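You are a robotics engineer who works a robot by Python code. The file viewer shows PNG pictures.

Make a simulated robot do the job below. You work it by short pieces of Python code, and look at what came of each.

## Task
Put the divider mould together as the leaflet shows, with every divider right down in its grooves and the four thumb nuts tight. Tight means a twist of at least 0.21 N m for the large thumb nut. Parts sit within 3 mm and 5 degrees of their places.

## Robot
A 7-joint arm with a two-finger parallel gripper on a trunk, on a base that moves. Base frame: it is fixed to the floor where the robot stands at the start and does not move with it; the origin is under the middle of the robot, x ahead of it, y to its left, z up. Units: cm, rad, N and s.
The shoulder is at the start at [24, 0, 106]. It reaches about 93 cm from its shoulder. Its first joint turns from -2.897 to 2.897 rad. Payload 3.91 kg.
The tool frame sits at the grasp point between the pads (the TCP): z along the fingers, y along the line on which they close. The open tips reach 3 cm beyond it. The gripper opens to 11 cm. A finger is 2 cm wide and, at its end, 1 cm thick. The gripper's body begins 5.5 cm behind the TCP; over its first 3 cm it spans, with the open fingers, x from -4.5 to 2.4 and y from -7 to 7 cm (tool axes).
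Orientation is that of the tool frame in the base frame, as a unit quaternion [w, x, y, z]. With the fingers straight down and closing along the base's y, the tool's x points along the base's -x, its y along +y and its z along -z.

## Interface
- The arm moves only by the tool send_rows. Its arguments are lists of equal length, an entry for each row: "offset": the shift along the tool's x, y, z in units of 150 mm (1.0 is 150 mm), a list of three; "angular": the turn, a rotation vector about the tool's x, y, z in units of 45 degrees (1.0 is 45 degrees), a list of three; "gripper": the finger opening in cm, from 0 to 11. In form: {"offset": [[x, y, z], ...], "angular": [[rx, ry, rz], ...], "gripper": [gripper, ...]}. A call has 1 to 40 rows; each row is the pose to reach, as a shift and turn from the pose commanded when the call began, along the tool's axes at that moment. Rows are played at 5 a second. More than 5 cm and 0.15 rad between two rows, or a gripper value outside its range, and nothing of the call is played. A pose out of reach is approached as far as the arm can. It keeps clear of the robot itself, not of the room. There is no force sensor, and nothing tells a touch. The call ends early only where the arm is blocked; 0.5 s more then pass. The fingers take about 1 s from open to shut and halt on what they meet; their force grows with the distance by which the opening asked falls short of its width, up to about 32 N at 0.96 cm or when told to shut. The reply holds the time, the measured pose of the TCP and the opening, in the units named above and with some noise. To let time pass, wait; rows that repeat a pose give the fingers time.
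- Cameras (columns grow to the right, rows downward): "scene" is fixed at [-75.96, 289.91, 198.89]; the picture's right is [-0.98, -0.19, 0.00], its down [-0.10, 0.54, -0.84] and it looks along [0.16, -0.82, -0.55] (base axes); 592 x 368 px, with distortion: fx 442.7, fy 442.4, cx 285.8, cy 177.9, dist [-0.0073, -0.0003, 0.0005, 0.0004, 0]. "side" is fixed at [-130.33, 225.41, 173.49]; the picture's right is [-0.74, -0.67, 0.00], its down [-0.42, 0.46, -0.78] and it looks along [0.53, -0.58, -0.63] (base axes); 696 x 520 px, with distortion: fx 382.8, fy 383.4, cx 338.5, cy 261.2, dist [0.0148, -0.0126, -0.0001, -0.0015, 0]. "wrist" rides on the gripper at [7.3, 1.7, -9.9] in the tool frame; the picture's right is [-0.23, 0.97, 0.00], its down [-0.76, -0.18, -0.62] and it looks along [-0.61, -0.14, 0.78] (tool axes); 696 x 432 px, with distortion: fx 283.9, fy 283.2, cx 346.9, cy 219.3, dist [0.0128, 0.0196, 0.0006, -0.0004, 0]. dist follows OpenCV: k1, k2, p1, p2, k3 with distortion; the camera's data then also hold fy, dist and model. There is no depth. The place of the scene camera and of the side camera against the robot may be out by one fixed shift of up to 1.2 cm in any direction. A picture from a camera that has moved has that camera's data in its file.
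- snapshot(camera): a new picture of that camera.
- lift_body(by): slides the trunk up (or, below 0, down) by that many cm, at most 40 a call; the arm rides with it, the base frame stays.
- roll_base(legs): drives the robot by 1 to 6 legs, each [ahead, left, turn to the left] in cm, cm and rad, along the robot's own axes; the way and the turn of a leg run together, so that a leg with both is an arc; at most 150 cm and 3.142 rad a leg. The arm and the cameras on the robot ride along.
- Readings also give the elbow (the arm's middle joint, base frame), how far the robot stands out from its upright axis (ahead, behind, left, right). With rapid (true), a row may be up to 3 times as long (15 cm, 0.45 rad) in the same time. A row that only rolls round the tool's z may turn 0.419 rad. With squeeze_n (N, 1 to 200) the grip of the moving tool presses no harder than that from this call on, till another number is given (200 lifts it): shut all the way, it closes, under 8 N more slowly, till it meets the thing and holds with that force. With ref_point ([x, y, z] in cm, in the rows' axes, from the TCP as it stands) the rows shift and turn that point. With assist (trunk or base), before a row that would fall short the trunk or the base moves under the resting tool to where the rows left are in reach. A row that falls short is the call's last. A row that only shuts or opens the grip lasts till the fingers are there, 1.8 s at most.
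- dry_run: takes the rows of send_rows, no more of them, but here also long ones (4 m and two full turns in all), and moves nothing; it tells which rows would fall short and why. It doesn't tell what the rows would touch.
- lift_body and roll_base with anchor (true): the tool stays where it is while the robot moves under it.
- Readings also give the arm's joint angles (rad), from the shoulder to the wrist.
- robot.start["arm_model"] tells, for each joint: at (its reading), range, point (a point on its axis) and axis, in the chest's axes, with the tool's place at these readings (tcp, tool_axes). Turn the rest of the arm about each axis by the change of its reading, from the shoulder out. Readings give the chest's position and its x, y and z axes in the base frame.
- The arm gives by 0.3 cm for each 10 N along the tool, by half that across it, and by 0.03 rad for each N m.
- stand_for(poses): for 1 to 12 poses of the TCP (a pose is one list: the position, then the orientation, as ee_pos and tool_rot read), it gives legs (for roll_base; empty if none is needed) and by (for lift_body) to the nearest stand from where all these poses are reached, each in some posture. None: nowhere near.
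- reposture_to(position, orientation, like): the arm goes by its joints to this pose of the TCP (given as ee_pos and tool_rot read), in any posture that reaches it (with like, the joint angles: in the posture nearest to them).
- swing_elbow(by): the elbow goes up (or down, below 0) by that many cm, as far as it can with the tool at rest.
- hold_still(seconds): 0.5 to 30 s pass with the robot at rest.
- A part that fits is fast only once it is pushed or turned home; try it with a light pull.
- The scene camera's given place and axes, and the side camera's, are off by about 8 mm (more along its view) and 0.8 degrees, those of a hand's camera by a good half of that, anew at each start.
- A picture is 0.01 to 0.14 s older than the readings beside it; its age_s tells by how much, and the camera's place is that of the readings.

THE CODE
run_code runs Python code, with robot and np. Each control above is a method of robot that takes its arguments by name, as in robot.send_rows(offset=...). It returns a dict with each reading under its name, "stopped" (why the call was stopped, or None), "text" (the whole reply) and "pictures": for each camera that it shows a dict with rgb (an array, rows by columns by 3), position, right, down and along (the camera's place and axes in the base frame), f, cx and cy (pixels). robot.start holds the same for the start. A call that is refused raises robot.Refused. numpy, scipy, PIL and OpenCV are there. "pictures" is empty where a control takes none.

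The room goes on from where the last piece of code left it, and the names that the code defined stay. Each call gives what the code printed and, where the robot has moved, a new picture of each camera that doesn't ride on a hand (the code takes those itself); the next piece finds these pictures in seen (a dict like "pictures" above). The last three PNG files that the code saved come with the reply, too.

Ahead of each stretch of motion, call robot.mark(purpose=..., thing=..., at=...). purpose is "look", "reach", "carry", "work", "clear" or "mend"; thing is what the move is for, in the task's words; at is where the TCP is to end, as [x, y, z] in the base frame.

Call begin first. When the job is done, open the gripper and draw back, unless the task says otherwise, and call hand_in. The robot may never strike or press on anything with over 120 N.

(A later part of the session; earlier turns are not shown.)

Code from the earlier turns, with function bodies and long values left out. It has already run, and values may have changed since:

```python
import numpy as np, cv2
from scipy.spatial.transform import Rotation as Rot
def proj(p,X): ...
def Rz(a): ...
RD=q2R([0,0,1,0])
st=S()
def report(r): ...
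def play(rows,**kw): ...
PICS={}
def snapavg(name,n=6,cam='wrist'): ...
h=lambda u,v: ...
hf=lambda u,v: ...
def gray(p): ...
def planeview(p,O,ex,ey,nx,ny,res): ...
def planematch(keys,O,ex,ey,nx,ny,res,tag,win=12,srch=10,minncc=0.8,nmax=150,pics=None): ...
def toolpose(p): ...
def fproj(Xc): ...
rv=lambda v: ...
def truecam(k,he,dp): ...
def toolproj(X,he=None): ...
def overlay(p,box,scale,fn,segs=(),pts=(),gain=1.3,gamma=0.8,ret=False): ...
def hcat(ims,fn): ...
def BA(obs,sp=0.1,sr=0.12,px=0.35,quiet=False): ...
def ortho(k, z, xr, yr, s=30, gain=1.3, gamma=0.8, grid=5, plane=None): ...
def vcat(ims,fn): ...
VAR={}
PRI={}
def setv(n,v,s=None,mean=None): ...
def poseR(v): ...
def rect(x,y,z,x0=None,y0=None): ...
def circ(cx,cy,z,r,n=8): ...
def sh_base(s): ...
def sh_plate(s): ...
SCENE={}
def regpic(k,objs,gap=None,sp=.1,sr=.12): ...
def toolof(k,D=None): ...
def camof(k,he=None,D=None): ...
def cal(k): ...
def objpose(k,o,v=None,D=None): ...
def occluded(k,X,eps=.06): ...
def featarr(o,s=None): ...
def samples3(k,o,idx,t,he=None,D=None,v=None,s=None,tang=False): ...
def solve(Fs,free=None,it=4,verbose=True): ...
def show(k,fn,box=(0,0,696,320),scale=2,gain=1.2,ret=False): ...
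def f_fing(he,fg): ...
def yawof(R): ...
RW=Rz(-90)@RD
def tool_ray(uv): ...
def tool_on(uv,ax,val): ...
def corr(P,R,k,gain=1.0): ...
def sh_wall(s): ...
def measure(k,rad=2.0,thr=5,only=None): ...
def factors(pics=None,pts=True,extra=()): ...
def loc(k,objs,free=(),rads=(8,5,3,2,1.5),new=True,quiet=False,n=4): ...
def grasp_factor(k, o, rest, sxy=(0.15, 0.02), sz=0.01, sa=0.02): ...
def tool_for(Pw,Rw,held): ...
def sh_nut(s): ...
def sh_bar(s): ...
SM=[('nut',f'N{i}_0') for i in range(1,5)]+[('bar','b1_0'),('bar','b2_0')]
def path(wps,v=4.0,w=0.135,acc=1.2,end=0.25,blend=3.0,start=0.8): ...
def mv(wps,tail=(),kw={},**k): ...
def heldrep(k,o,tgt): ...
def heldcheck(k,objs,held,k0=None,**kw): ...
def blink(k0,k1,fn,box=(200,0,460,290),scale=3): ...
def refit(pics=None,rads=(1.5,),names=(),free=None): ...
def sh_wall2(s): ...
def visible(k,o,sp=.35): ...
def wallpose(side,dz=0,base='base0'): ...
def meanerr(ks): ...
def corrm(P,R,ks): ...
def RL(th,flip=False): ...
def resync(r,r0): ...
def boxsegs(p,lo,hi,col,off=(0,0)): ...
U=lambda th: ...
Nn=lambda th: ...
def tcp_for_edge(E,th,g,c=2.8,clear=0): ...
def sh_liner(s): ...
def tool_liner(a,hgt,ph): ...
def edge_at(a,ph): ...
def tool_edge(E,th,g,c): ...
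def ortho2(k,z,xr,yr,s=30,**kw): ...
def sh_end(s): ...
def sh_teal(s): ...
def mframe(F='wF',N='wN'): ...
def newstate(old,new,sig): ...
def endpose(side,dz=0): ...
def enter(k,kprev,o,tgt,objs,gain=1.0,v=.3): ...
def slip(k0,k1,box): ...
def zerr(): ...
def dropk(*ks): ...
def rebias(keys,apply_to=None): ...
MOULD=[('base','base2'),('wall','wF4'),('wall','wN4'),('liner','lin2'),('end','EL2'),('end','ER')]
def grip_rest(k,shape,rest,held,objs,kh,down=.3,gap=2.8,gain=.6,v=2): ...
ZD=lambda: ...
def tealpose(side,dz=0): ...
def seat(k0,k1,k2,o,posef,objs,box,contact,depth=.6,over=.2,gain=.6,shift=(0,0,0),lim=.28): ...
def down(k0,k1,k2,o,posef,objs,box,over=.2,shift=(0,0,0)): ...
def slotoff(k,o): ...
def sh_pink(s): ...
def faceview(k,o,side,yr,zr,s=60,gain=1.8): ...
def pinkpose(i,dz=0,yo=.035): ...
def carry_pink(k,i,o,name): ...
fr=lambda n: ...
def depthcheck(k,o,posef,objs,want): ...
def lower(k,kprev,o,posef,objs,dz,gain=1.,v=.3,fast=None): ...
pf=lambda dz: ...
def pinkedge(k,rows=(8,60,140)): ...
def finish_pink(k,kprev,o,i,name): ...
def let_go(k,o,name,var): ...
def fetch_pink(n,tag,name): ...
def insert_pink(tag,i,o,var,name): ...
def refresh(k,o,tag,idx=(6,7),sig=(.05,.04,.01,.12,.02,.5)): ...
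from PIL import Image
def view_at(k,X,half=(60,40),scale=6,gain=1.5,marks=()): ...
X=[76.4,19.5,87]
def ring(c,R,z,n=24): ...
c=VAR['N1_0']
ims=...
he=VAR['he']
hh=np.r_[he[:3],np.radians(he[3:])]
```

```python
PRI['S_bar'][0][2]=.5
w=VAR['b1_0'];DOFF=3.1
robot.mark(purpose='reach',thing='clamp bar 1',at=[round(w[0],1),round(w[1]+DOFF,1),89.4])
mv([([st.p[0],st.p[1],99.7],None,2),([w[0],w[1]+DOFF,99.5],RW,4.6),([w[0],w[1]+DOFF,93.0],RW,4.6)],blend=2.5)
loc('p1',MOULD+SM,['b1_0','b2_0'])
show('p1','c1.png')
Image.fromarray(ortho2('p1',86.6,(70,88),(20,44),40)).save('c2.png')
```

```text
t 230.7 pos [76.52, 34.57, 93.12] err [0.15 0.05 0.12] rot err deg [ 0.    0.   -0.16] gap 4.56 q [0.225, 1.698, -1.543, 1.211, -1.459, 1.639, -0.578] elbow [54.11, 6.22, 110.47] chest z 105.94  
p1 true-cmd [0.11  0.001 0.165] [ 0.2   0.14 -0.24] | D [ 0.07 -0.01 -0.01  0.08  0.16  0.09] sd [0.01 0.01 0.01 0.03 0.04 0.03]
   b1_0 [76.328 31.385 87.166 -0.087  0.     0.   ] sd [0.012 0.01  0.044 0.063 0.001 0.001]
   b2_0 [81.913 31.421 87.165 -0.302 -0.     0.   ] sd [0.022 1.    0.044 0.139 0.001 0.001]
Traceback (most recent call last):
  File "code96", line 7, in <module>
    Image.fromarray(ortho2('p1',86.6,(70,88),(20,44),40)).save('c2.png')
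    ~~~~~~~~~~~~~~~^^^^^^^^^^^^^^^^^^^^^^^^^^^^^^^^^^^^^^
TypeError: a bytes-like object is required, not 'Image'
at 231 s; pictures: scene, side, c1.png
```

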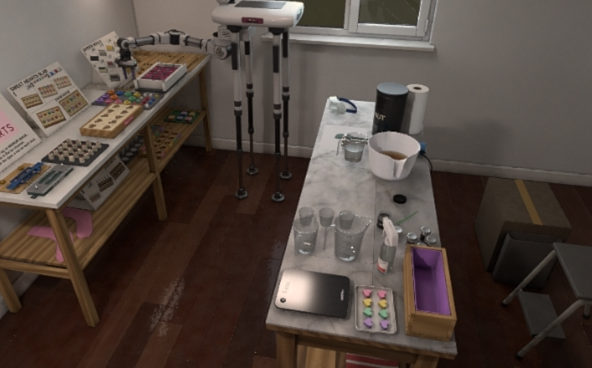

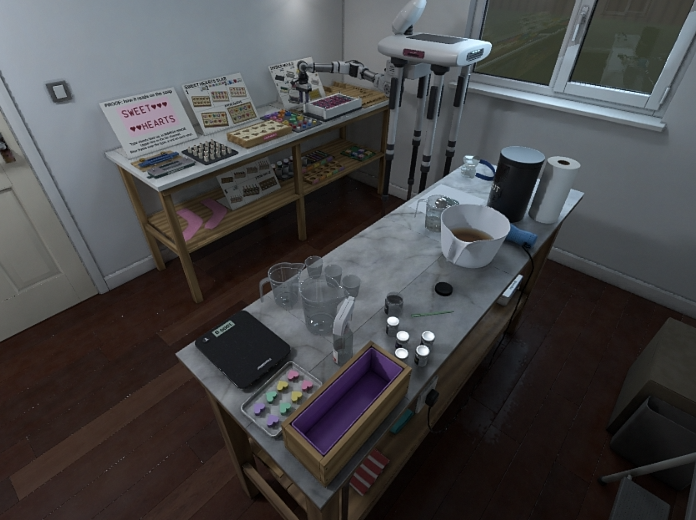

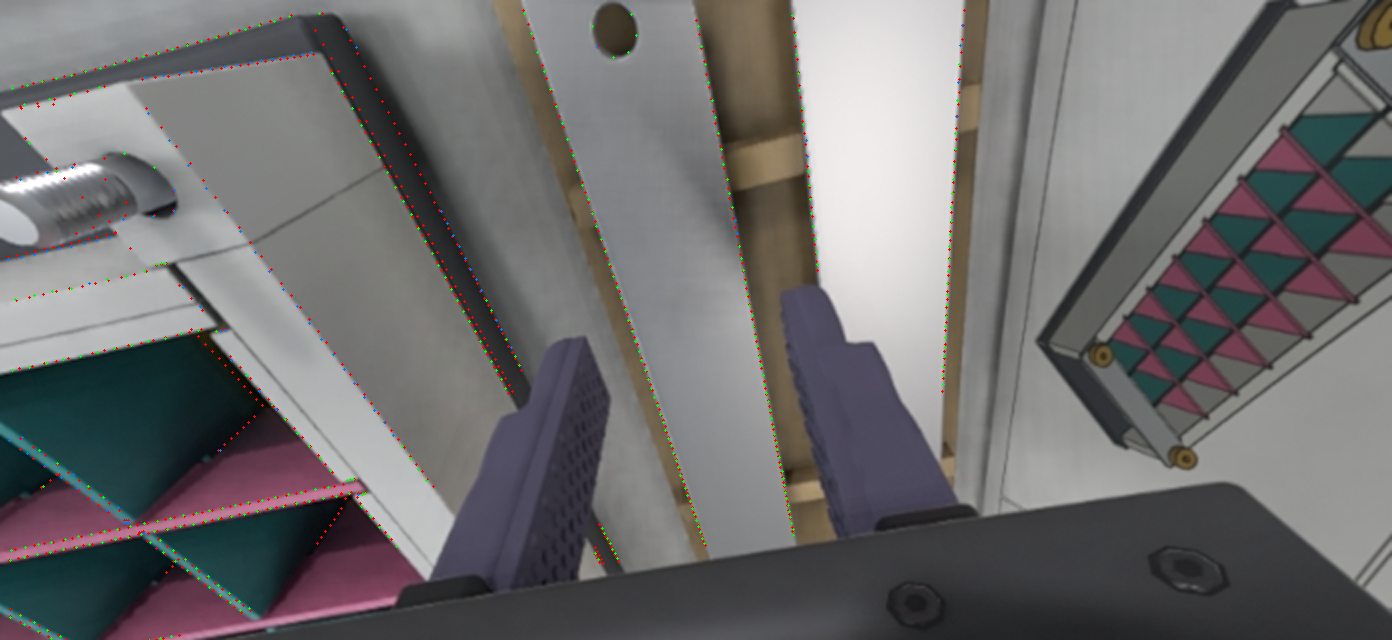

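```python
BP=[k for k in SCENE if any(o[0]=='bar' for o in SCENE[k])]
SD=solve(factors(BP),free=lambda n:n in('b1_0','b2_0','S_bar','D_p1'),it=3,verbose=False)
for n in('b1_0','b2_0','S_bar','D_p1'):print(n,VAR[n].round(3),SD[n].round(3))
loc('p1',MOULD+SM,new=False,rads=(2,1.5))
ortho2('p1',86.6,(70,88),(22,43),40).save('c2.png')
```

```text
b1_0 [76.349 31.415 87.096  0.009  0.    -0.   ] [0.004 0.004 0.004 0.022 0.001 0.001]
b2_0 [81.956 31.422 87.085  0.075  0.    -0.   ] [0.005 0.004 0.005 0.027 0.001 0.001]
S_bar [ 1.791 10.61   0.5    9.517  0.476] [0.002 0.004 0.01  0.003 0.002]
D_p1 [ 0.071  0.003 -0.01   0.082  0.175  0.129] [0.005 0.005 0.007 0.033 0.026 0.022]
p1 true-cmd [0.117 0.015 0.163] [ 0.2   0.15 -0.19] | D [ 0.07  0.01 -0.01  0.08  0.18  0.14] sd [0.   0.   0.01 0.03 0.02 0.02]
at 231 s; pictures: c2.png
```

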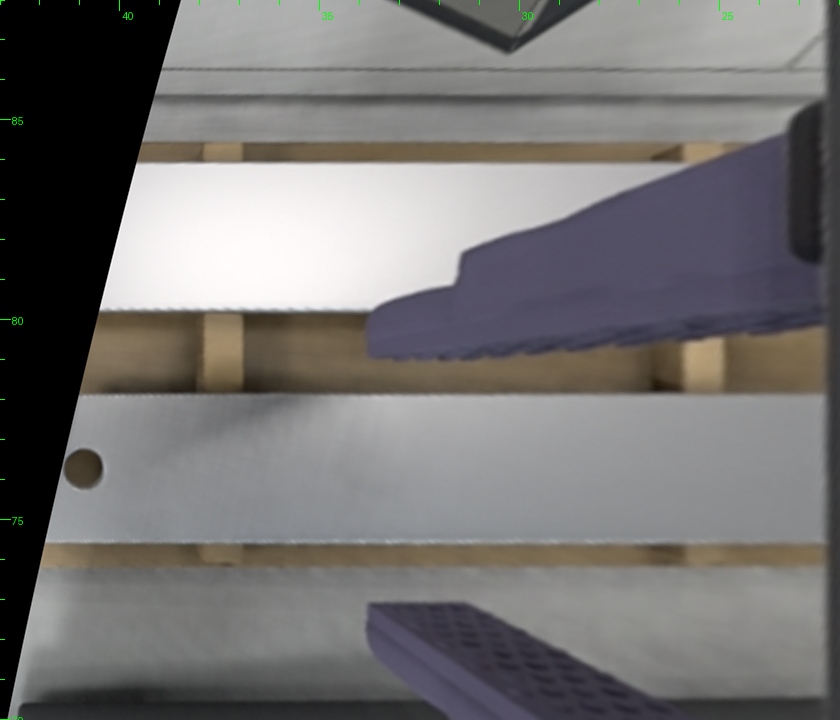

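```python
def grip_bar(k,rest,held,objs,kh,gap=4.6,gain=.8,down=-2.31):
    w=VAR[rest];Rg=Rz(w[3]-90)@RD;Pg=np.array([w[0],w[1],w[2]-down])+Rg[:,0]*DOFF
    P,R=corr(Pg,Rg,kh,gain)
    mv([(P,R,gap)],v=1.5,tail=[0])
    setv(held,[DOFF,-.017,down,90.06,0,0],[.3,.015,.3,.1,.5,.3]);o=('bar',held,'tool')
    snapavg(k,4);regpic(k,objs+[o]);gf=grasp_factor(k,o,rest,sxy=(.15,.03),sz=.02,sa=.04)
    for r in(8,5,3,2,1.5):
        measure(k,r);SD=solve(factors([k],extra=[gf]),free=lambda n:n in('D_'+k,held),it=3,verbose=False)
    Pt,Rt=toolof(k);pc,Rc=PICS[k]['cmd'];PICS[k]['err']=(Pt-pc,np.degrees(Rot.from_matrix(Rt@Rc.T).as_rotvec()))
    print(k,'true-cmd',PICS[k]['err'][0].round(3),PICS[k]['err'][1].round(2),'held',VAR[held].round(3),'sd',SD[held].round(3))
    return o
SM.remove(('bar','b1_0'))
oB=grip_bar('p2','b1_0','b1_h',MOULD+SM,'p1')
show('p2','c1.png')
```

```text
t 232.6 pos [76.28, 34.65, 89.29] err [0.03 0.15 0.01] rot err deg [ 0.16  0.12 -0.32] gap 3.52 q [0.23, 1.651, -1.578, 1.23, -1.491, 1.59, -0.567] elbow [54.0, 6.28, 108.72] chest z 105.94  
p2 true-cmd [0.165 0.128 0.152] [ 0.31  0.41 -0.51] held [ 3.261 -0.011 -2.304 89.959 -0.139 -0.179] sd [0.006 0.008 0.018 0.057 0.059 0.166]
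at 233 s; pictures: scene, side, c1.png
```

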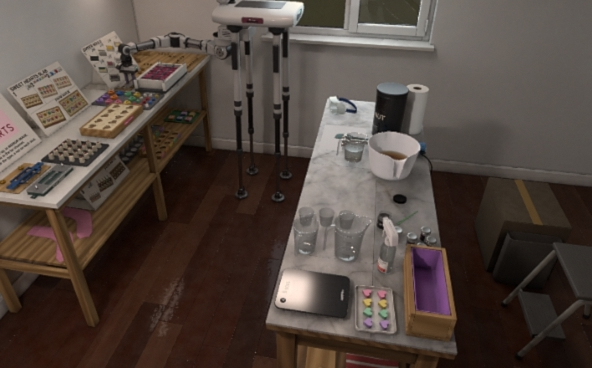

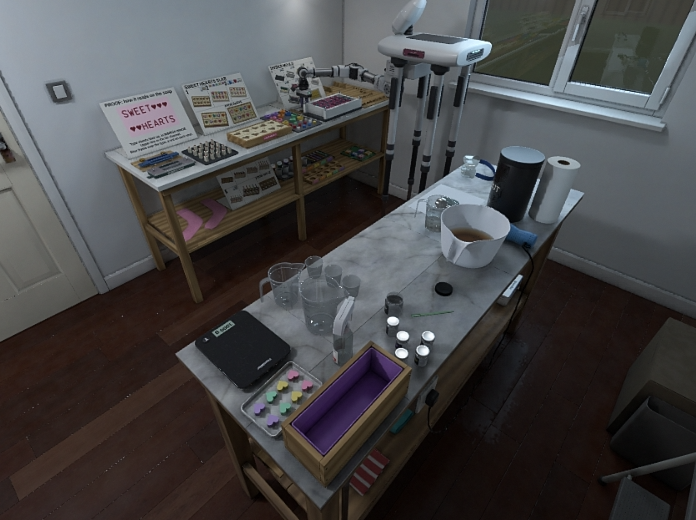

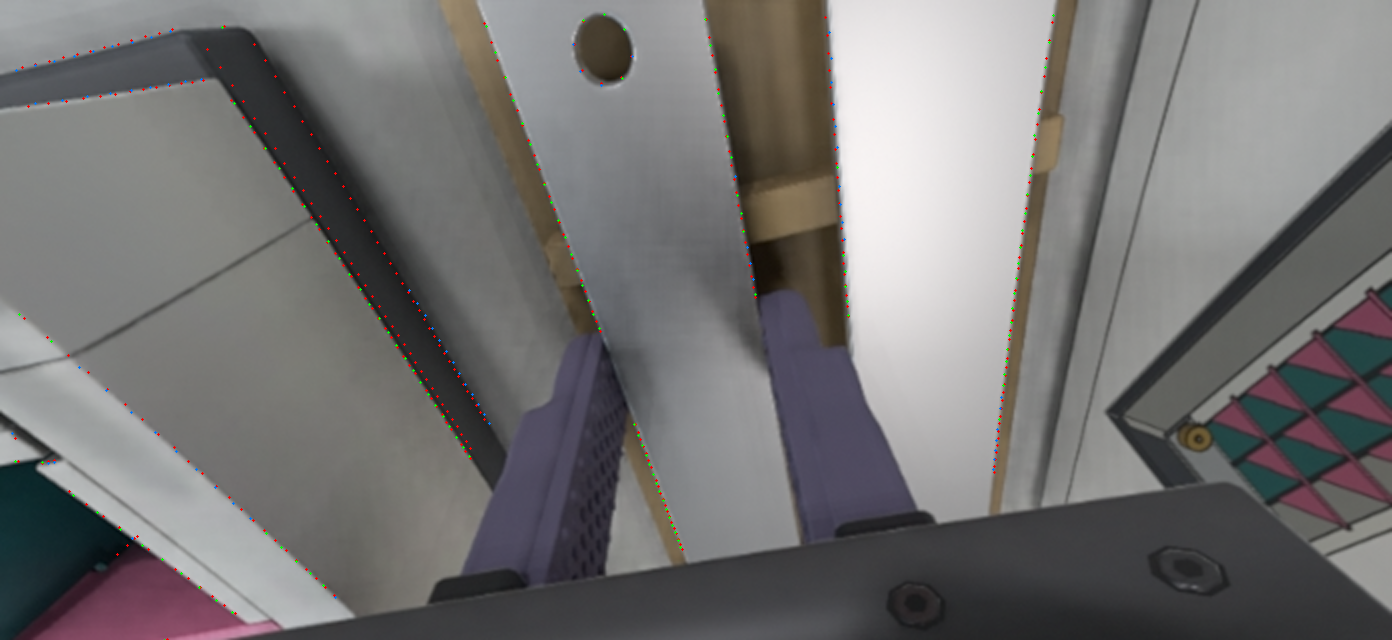

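```python
def stud(i,j,b='base2'):
    w=VAR[b];s=VAR['S_base'];return w[:3]+poseR(w)@np.array([i*s[3],j*s[4],s[6]])
def barpose(j,dz,b='base2'):
    c=(stud(1,j,b)+stud(-1,j,b))/2;return np.array([c[0],c[1],93.07+dz]),Rz(VAR[b][3]-90)
print(stud(1,1),stud(-1,1),stud(1,-1),stud(-1,-1))
P,R=tool_for(*barpose(1,2.6),'b1_h');P=P-np.array([-.05,.1,.05])
print(P,yawof(R))
robot.mark(purpose='carry',thing='clamp bar 1',at=[round(P[0],1),round(P[1],1),95.6])
mv([([st.p[0],st.p[1],100.3],None,0,3),([P[0],P[1],100.3],R,0,3.5),(P,R,0,1.5)],blend=2,start=.5,w=.11)
loc('p3',MOULD+[oB]);heldrep('p3',oB,barpose(1,2.6));show('p3','c1.png')
print(slip('p2','p3',(270,0,350,60)) if True else '')
```

```text
[68.83479996 40.8131431  94.55895342] [49.79769982 40.6956845  94.55894875] [69.04967569  5.98716371 94.55893626] [50.01257555  5.86970511 94.55893159]
[62.62173926 40.6586992  97.93196891] -179.60583078776145
t 237.8 pos [62.71, 40.95, 97.97] err [0.09 0.29 0.04] rot err deg [-0.18 -0.09  0.06] gap 3.52 q [0.241, 1.881, -1.545, 1.613, -1.262, 1.58, 1.37] elbow [52.63, 6.16, 116.93] chest z 105.99  
p3 true-cmd [-0.057  0.233  0.173] [ 0.01 -0.01  0.05] | D [-0.22 -0.06 -0.04 -0.02  0.05  0.08] sd [0.01 0.01 0.01 0.04 0.04 0.02]
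held - target [-0.007  0.13   0.122] [ 0.01 -0.01  0.05]
Traceback (most recent call last):
  File "code99", line 11, in <module>
    print(slip('p2','p3',(270,0,350,60)) if True else '')
          ~~~~^^^^^^^^^^^^^^^^^^^^^^^^^^
  File "code57", line 4, in slip
    r=cv2.matchTemplate(b,a,cv2.TM_CCOEFF_NORMED);j,i=np.unravel_index(r.argmax(),r.shape);f=lambda p,q,s:.5*(p-s)/(p-2*q+s)
cv2.error: OpenCV(4.12.0) /io/opencv/modules/imgproc/src/templmatch.cpp:1179: error: (-215:Assertion failed) _img.size().height <= _templ.size().height && _img.size().width <= _templ.size().width in function 'matchTemplate'
at 238 s; pictures: scene, side, c1.png
```

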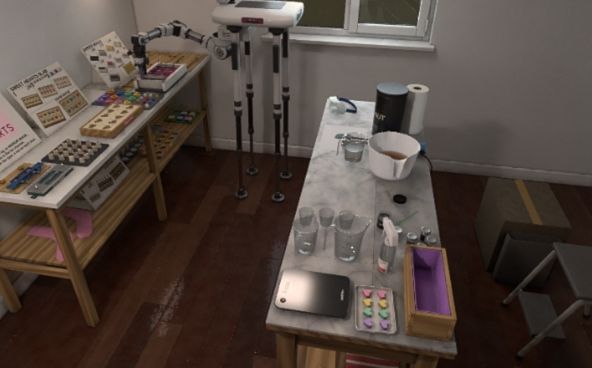

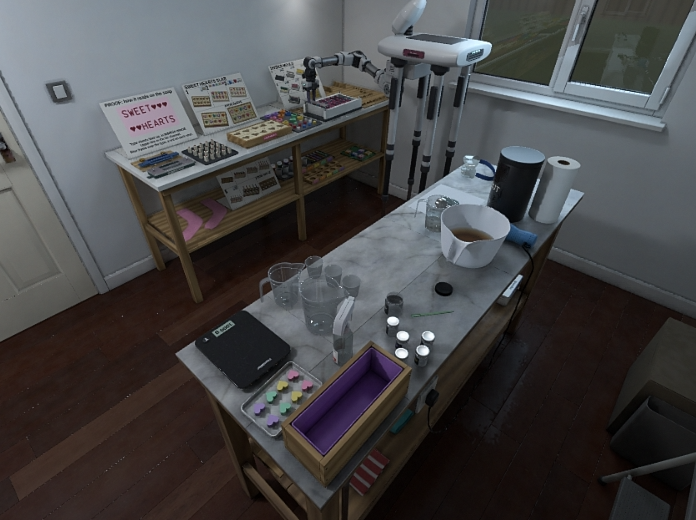

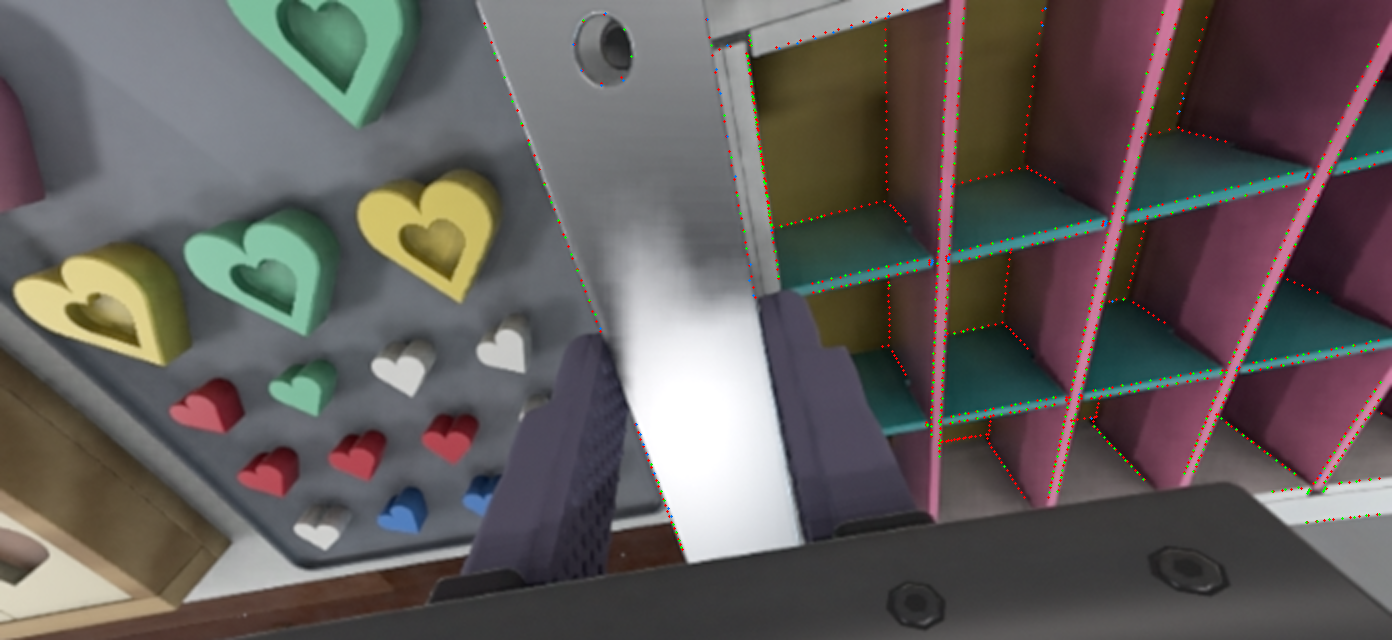

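```python
def holeview(k,o,st_,r=.4):
    Pb,Rb=objpose(k,o);s=VAR['S_bar'];hs=[Pb+Rb@np.array([0,sg*s[3],0]) for sg in(1,-1)];h=min(hs,key=lambda x:np.linalg.norm(x-st_))
    print('hole - stud',(h-st_).round(3))
    return view_at(k,h,(32,24),14,1.6,marks=ring(h,s[4],h[2],32)+ring(st_,r,st_[2],32))
a=holeview('p3',oB,stud(1,1));b=view_at('p1',stud(1,1)-[0,0,.6],(60,42),8,1.1,marks=ring(stud(1,1),.4,stud(1,1)[2],32))
Image.fromarray(np.hstack([a,b])).save('c1.png')
setv('b1_h2',VAR['b1_h'],[.05,.02,.03,.1,.5,.3]);loc('p3',MOULD+[('bar','b1_h2','tool')],['b1_h2'],new=False,rads=(2,1.5))
loc('p3',MOULD+[oB],new=False,rads=(2,1.5))
```

```text
hole - stud [-0.008  0.139  1.235]
p3 true-cmd [-0.058  0.233  0.172] [ 0.01 -0.01  0.05] | D [-0.22 -0.06 -0.04 -0.02  0.05  0.08] sd [0.01 0.01 0.01 0.04 0.04 0.02]
   b1_h2 [ 3.259  0.005 -2.303 89.978  0.48  -0.251] sd [0.006 0.009 0.026 0.065 0.254 0.293]
p3 true-cmd [-0.058  0.233  0.172] [ 0.01 -0.01  0.05] | D [-0.22 -0.06 -0.04 -0.02  0.05  0.08] sd [0.01 0.01 0.01 0.04 0.04 0.02]
at 238 s; pictures: c1.png
```

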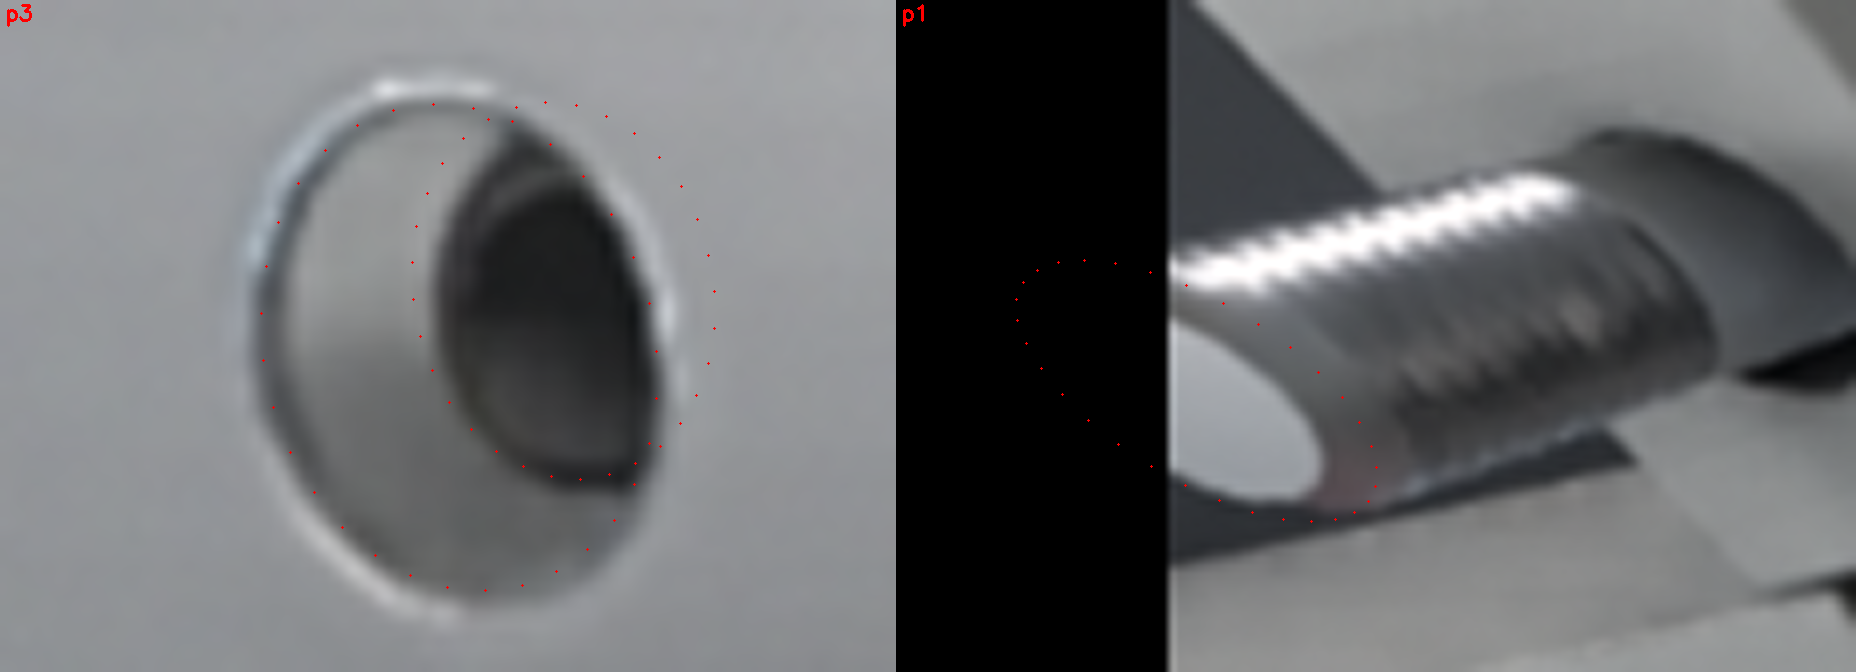

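```python
pfB=lambda dz:barpose(1,dz)
P,R=tool_for(*pfB(1.3),'b1_h');P,R=corr(P,R,'p3',.9)
mv([([P[0],P[1],st.p[2]-.15],R,0,.3),(P,R,0,.3)],start=.3,blend=.1,end=.2)
dp,de=depthcheck('p4',oB,pfB,MOULD,1.3)
setv('b1_h2',VAR['b1_h'],[.05,.02,.03,.1,1,.3]);loc('p4',MOULD+[('bar','b1_h2','tool')],['b1_h2'],new=False,rads=(2,1.5))
Image.fromarray(holeview('p4',oB,stud(1,1))).save('c2.png');show('p4','c1.png')
```

```text
t 239.5 pos [62.63, 40.79, 96.47] err [ 0.01  0.24 -0.06] rot err deg [-0.06 -0.1   0.11] gap 3.52 q [0.25, 1.85, -1.552, 1.637, -1.293, 1.567, 1.384] elbow [52.71, 5.47, 116.07] chest z 105.87  
held - target [-0.066 -0.1   -0.177] [-0.   -0.09  0.01]
   true-cmd [-0.12  0.11 -0.02] [ 0.   -0.09  0.05]
p4 true-cmd [-0.122  0.11  -0.017] [ 0.   -0.09  0.05] | D [ 0.07 -0.03 -0.15 -0.03 -0.07  0.04] sd [0.01 0.01 0.01 0.05 0.04 0.02]
   b1_h2 [ 3.272 -0.002 -2.318 90.     0.5   -0.27 ] sd [0.007 0.01  0.027 0.072 0.321 0.294]
hole - stud [-0.068 -0.099 -0.352]
at 239 s; pictures: scene, side, c2.png, c1.png
```

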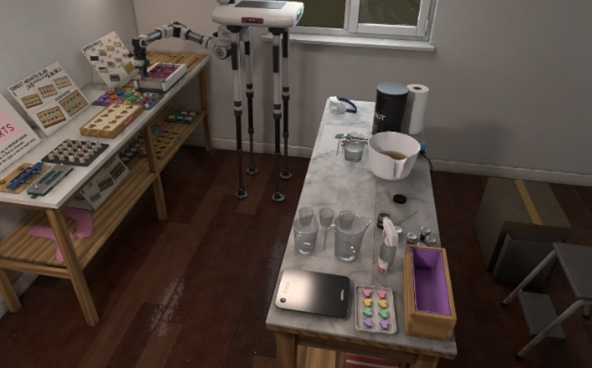

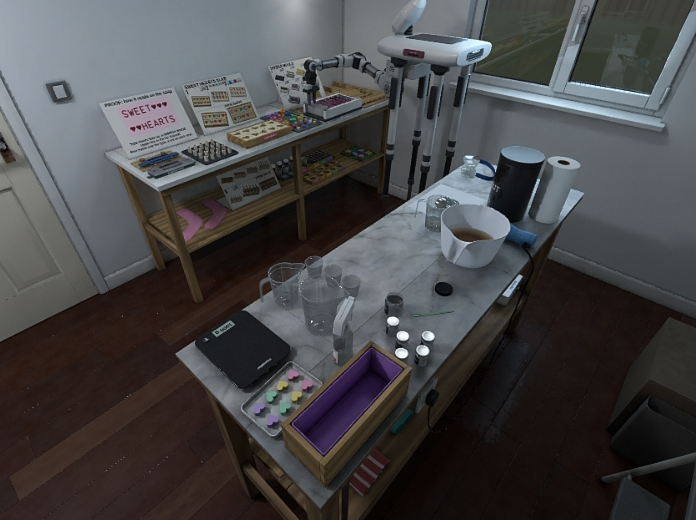

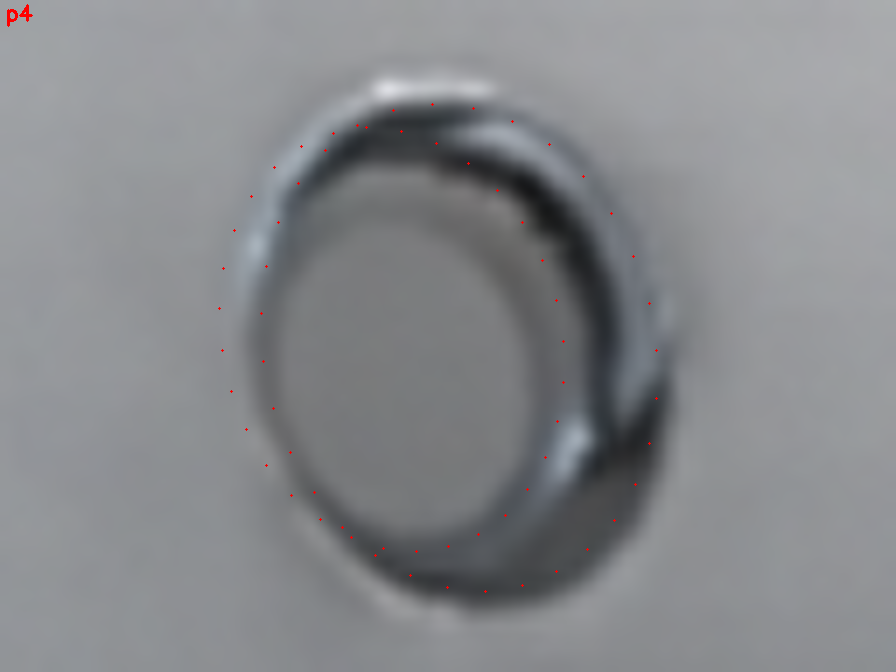

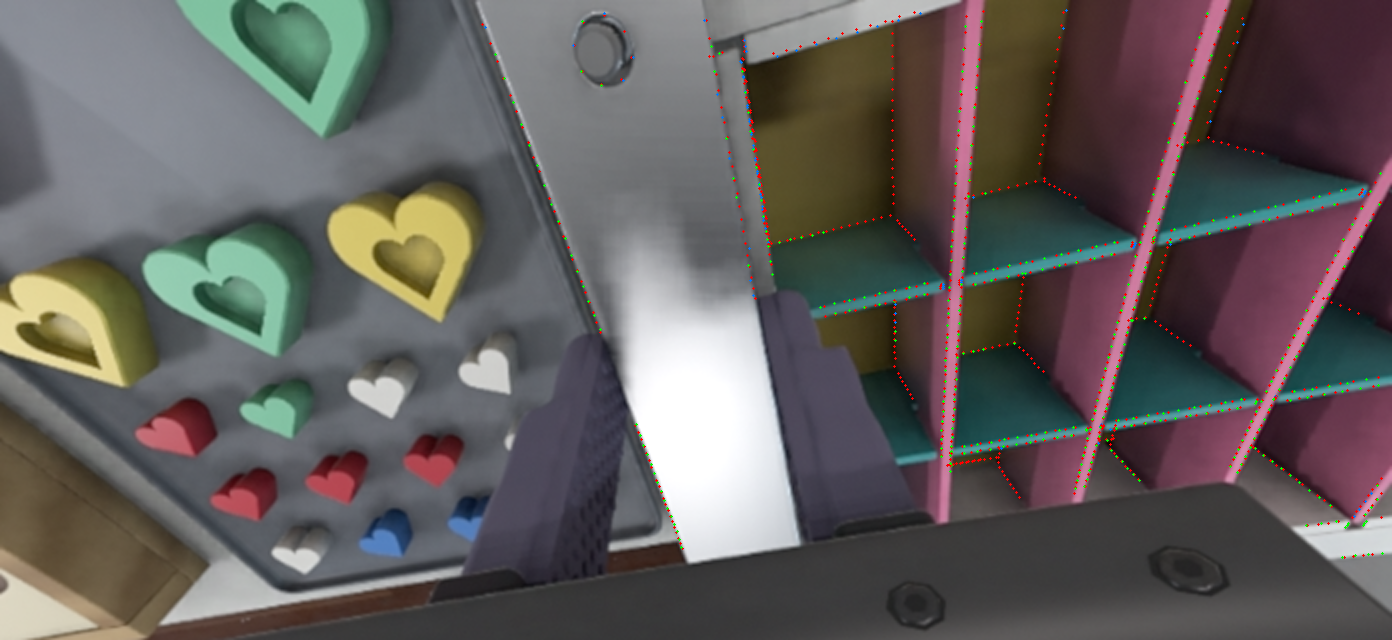

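```python
P,R=tool_for(*pfB(.17),'b1_h');P,R=corr(P,R,'p4',1.0);P[:2]=.3*st.p[:2]+.7*P[:2]
mv([(P,R,0,.4)],start=.3,end=.2)
dp,de=depthcheck('p5',oB,pfB,MOULD,.17)
setv('b1_h2',VAR['b1_h'],[.05,.02,.03,.1,1,.3]);loc('p5',MOULD+[('bar','b1_h2','tool')],['b1_h2'],new=False,rads=(2,1.5))
if dp[2]<.15 and abs(VAR['b1_h2'][4])<1.2:
    robot.mark(purpose='clear',thing='clamp bar 1',at=[round(st.p[0],1),round(st.p[1],1),100])
    play([(st.p,st.R,4.4)])
    setv('B1',[*barpose(1,0)[0],VAR['base2'][3]-90,0,0],[.1,.1,.3,.5,1,1]);loc('p6',MOULD+[('bar','B1')],['B1']);show('p6','c1.png')
else: show('p5','c1.png')
```

```text
t 240.5 pos [62.56, 40.69, 95.46] err [-0.11  0.07 -0.11] rot err deg [-0.18 -0.19  0.11] gap 3.52 q [0.244, 1.84, -1.566, 1.637, -1.306, 1.557, 1.384] elbow [53.1, 6.06, 115.69] chest z 105.88  
held - target [0.29  0.041 0.092] [ 0.01 -0.01  0.11]
   true-cmd [0.19 0.19 0.08] [ 0.01 -0.11  0.16]
p5 true-cmd [0.188 0.187 0.075] [ 0.01 -0.12  0.16] | D [0.06 0.05 0.2  0.15 0.12 0.1 ] sd [0.01 0.01 0.01 0.05 0.06 0.04]
   b1_h2 [ 3.263 -0.01  -2.329 90.082 -0.029 -0.272] sd [0.008 0.01  0.027 0.073 0.326 0.295]
t 241.2 pos [62.56, 40.69, 95.46] err [-0.11  0.07 -0.11] rot err deg [-0.29 -0.19  0.11] gap 4.42 q [0.244, 1.84, -1.566, 1.635, -1.306, 1.557, 1.384] elbow [53.1, 6.06, 115.69] chest z 105.87  
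p6 true-cmd [-0.066  0.206  0.056] [-0.02 -0.1   0.1 ] | D [-0.2   0.06  0.17  0.18  0.12  0.05] sd [0.   0.   0.01 0.04 0.04 0.02]
   B1 [ 59.266  40.838  92.985 -89.371  -0.345  -0.284] sd [0.01  0.01  0.058 0.106 0.487 0.975]
at 241 s; pictures: scene, side, c1.png
```

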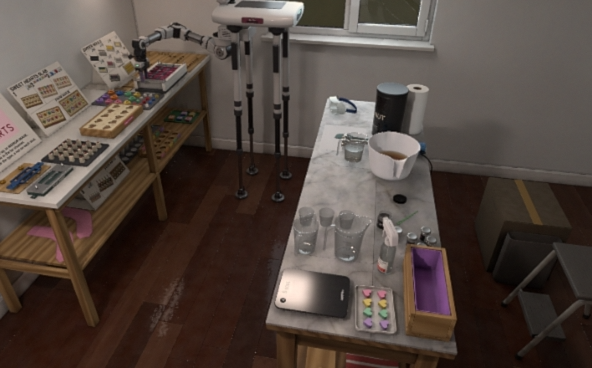

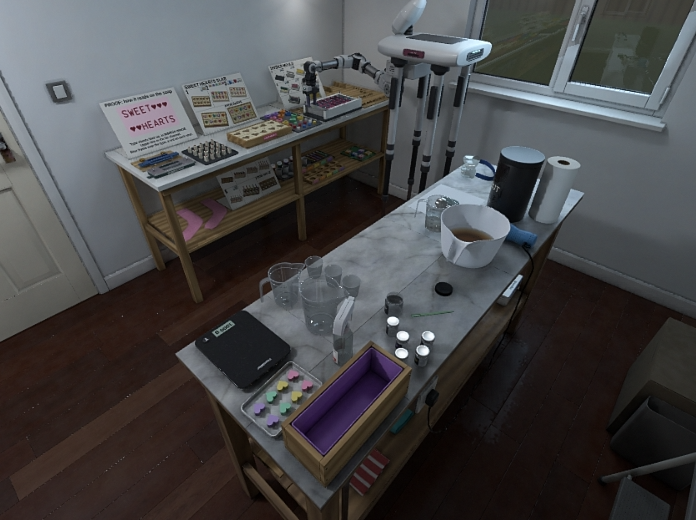

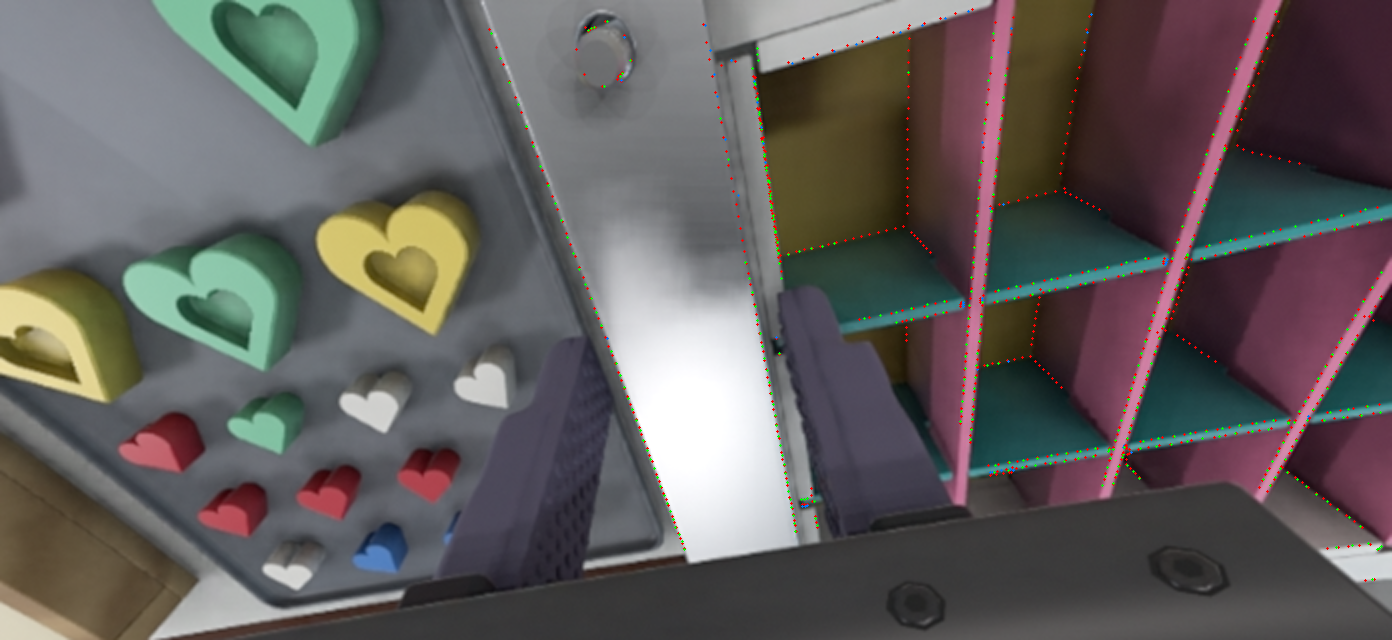

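```python
dropk('p5');VAR['B1'][[2,4,5]]=[93.07,0,0];setv('B1',VAR['B1'],[.1,.1,.05,.5,.1,.1]);MOULD.append(('bar','B1'))
w=VAR['b2_0']
robot.mark(purpose='reach',thing='clamp bar 2',at=[round(w[0],1),round(w[1]+DOFF,1),89.4])
mv([([st.p[0],st.p[1],100.3],None,4.4),([w[0]-.1,w[1]+DOFF-.08,99.5],Rz(.3)@RW,4.6),([w[0]-.1,w[1]+DOFF-.08,93.0],Rz(.3)@RW,4.6)],blend=2.5)
loc('q1',MOULD+SM)
show('q1','c1.png')
```

```text
t 245.2 pos [81.89, 34.38, 93.15] err [ 0.03 -0.06  0.15] rot err deg [ 0.32 -0.16 -0.3 ] gap 4.52 q [0.093, 1.695, -1.571, 0.88, -1.475, 1.644, -0.778] elbow [54.32, 11.09, 110.46] chest z 105.87  
q1 true-cmd [ 0.158 -0.104  0.163] [ 0.32 -0.01 -0.37] | D [ 0.15  0.07  0.04 -0.03  0.17 -0.03] sd [0.01 0.01 0.01 0.05 0.04 0.03]
at 245 s; pictures: scene, side, c1.png
```

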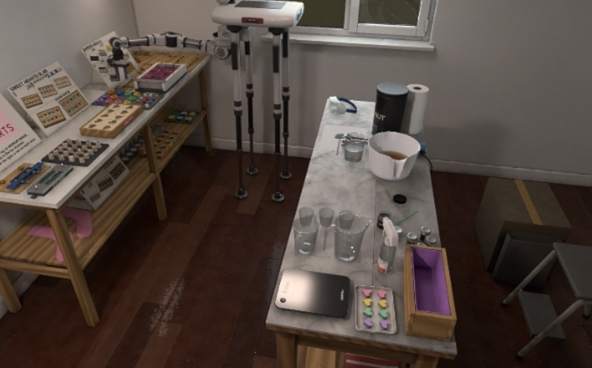

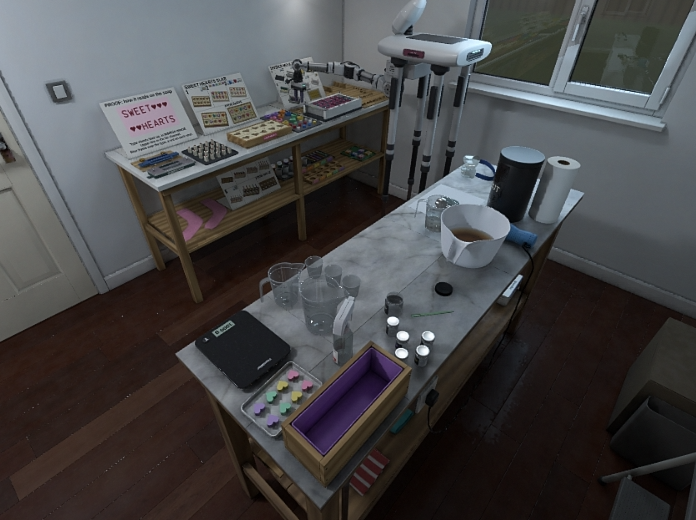

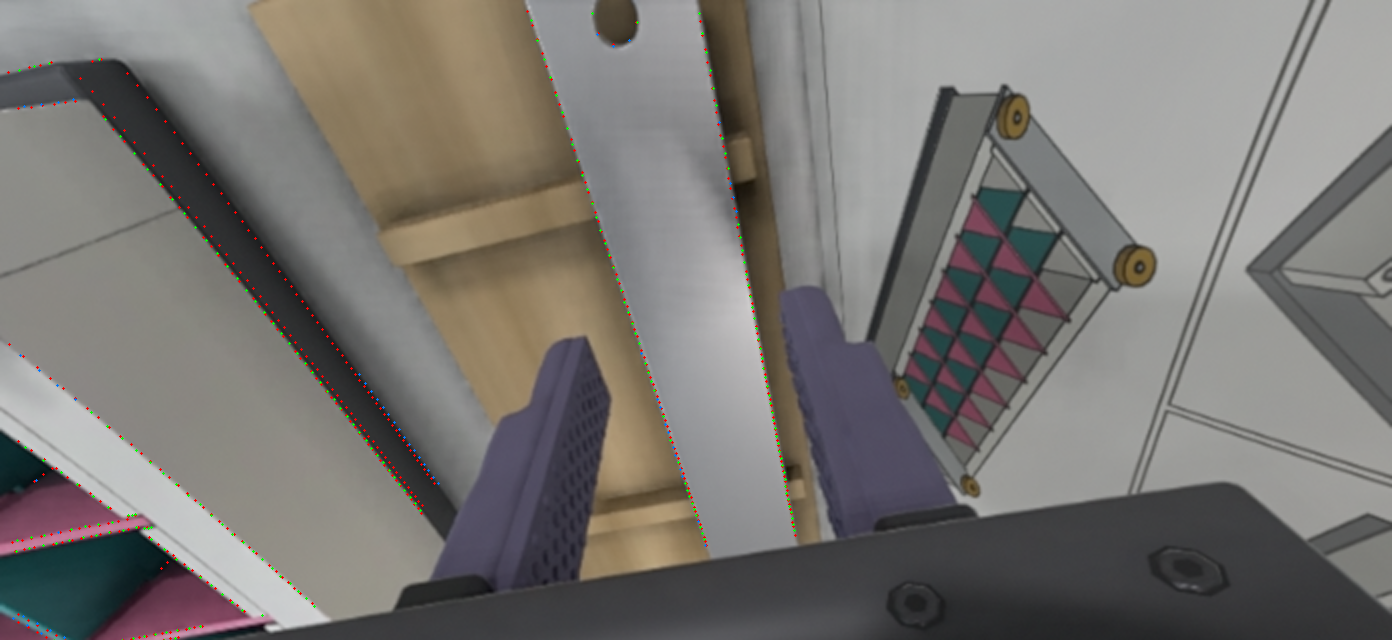

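```python
SM.remove(('bar','b2_0'))
oB=grip_bar('q2','b2_0','b2_h',MOULD+SM,'q1',gain=.8)
show('q2','c3.png')
h=VAR['b2_h']
if abs(st.last['finger_gap']-3.52)<.1 and abs(h[2]+2.31)<.2:
    P,R=tool_for(*barpose(-1,2.6),'b2_h');P=P-np.array([-.05,.1,.05])
    robot.mark(purpose='carry',thing='clamp bar 2',at=[round(P[0],1),round(P[1],1),95.6])
    mv([([st.p[0]-.3,st.p[1],100.3],None,0,3),([P[0],P[1],100.3],R,0,3.8),(P,R,0,1.5)],blend=2,start=.5,w=.11)
    loc('q3',MOULD+SM+[oB]);heldrep('q3',oB,barpose(-1,2.6));show('q3','c1.png')
    Image.fromarray(holeview('q3',oB,stud(1,-1))).save('c2.png')
```

```text
t 247.4 pos [81.87, 34.76, 89.19] err [ 0.04  0.15 -0.07] rot err deg [-0.07 -0.33 -0.21] gap 3.56 q [0.093, 1.646, -1.599, 0.901, -1.501, 1.593, -0.763] elbow [54.41, 11.2, 108.56] chest z 105.87  
q2 true-cmd [ 0.014  0.078 -0.096] [-0.02 -0.05 -0.31] held [ 3.283 -0.01  -2.094 90.124  0.278  0.02 ] sd [0.006 0.008 0.022 0.056 0.097 0.176]
at 247 s; pictures: scene, side, c3.png
```

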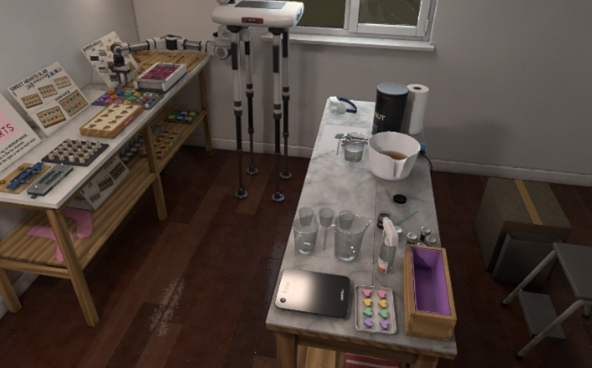

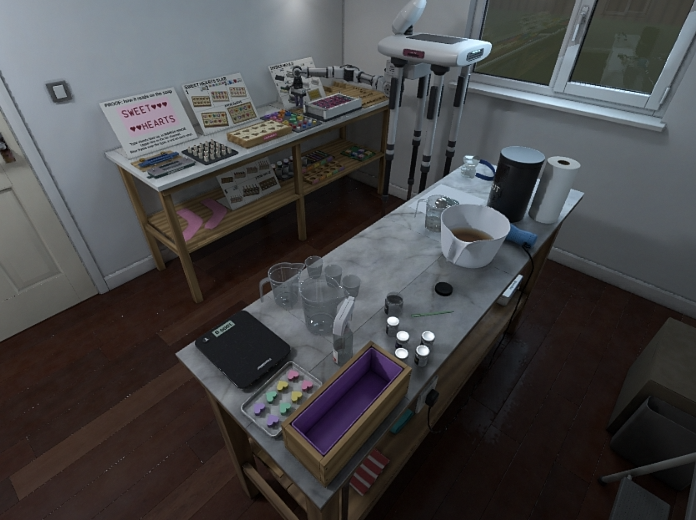

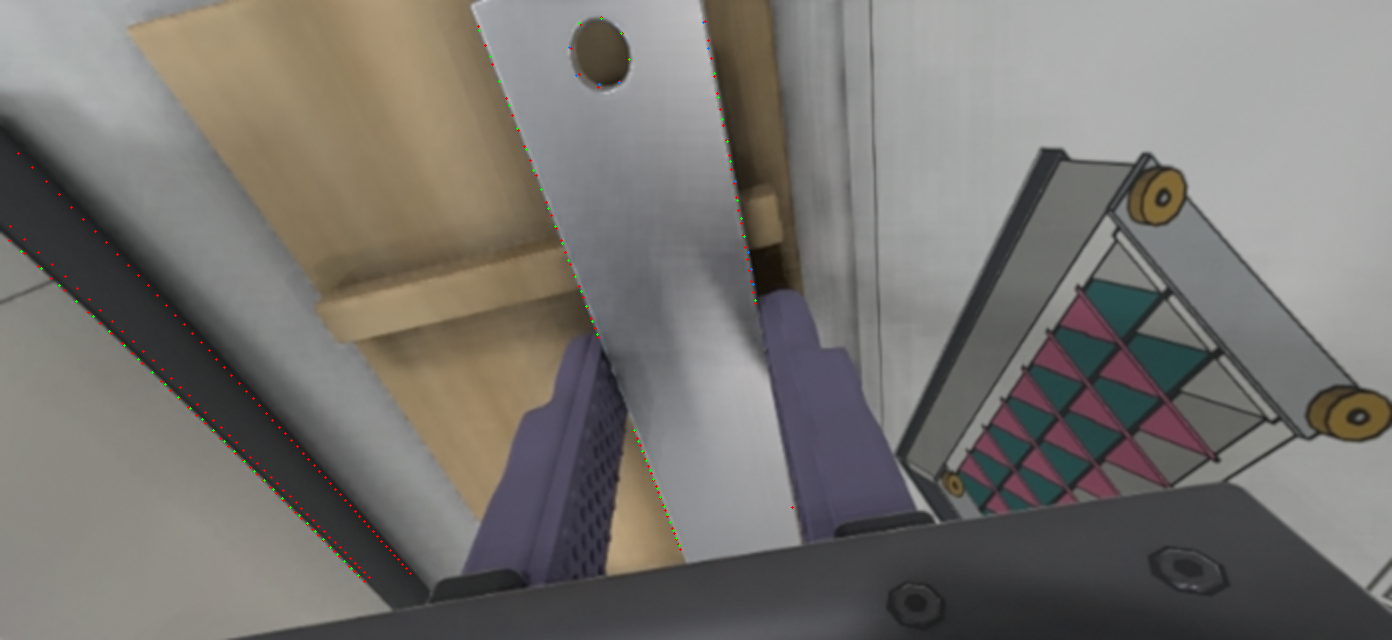

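```python
P,R=tool_for(*barpose(-1,2.6),'b2_h');P=P-np.array([-.05,.1,.05])
robot.mark(purpose='carry',thing='clamp bar 2',at=[round(P[0],1),round(P[1],1),95.6])
mv([([st.p[0]-.3,st.p[1],100.1],None,0,3),([P[0],P[1],100.1],R,0,3.8),(P,R,0,1.5)],blend=2,start=.5,w=.11)
loc('q3',MOULD+SM+[oB]);heldrep('q3',oB,barpose(-1,2.6));show('q3','c1.png')
Image.fromarray(holeview('q3',oB,stud(1,-1))).save('c2.png')
```

```text
t 252.4 pos [62.86, 5.99, 97.45] err [-0.01  0.16 -0.25] rot err deg [ 0.36 -0.16 -0.12] gap 3.56 q [1.121, 1.82, -1.421, 1.946, -1.281, 1.611, 0.85] elbow [36.74, -18.97, 115.39] chest z 105.91  
q3 true-cmd [ 0.001  0.142 -0.081] [ 0.31 -0.06 -0.23] | D [-0.03 -0.12 -0.02 -0.05  0.12  0.03] sd [0.01 0.01 0.01 0.02 0.04 0.02]
held - target [ 0.054  0.067 -0.135] [ 0.31 -0.06 -0.23]
hole - stud [0.052 0.029 0.986]
at 252 s; pictures: scene, side, c1.png, c2.png
```

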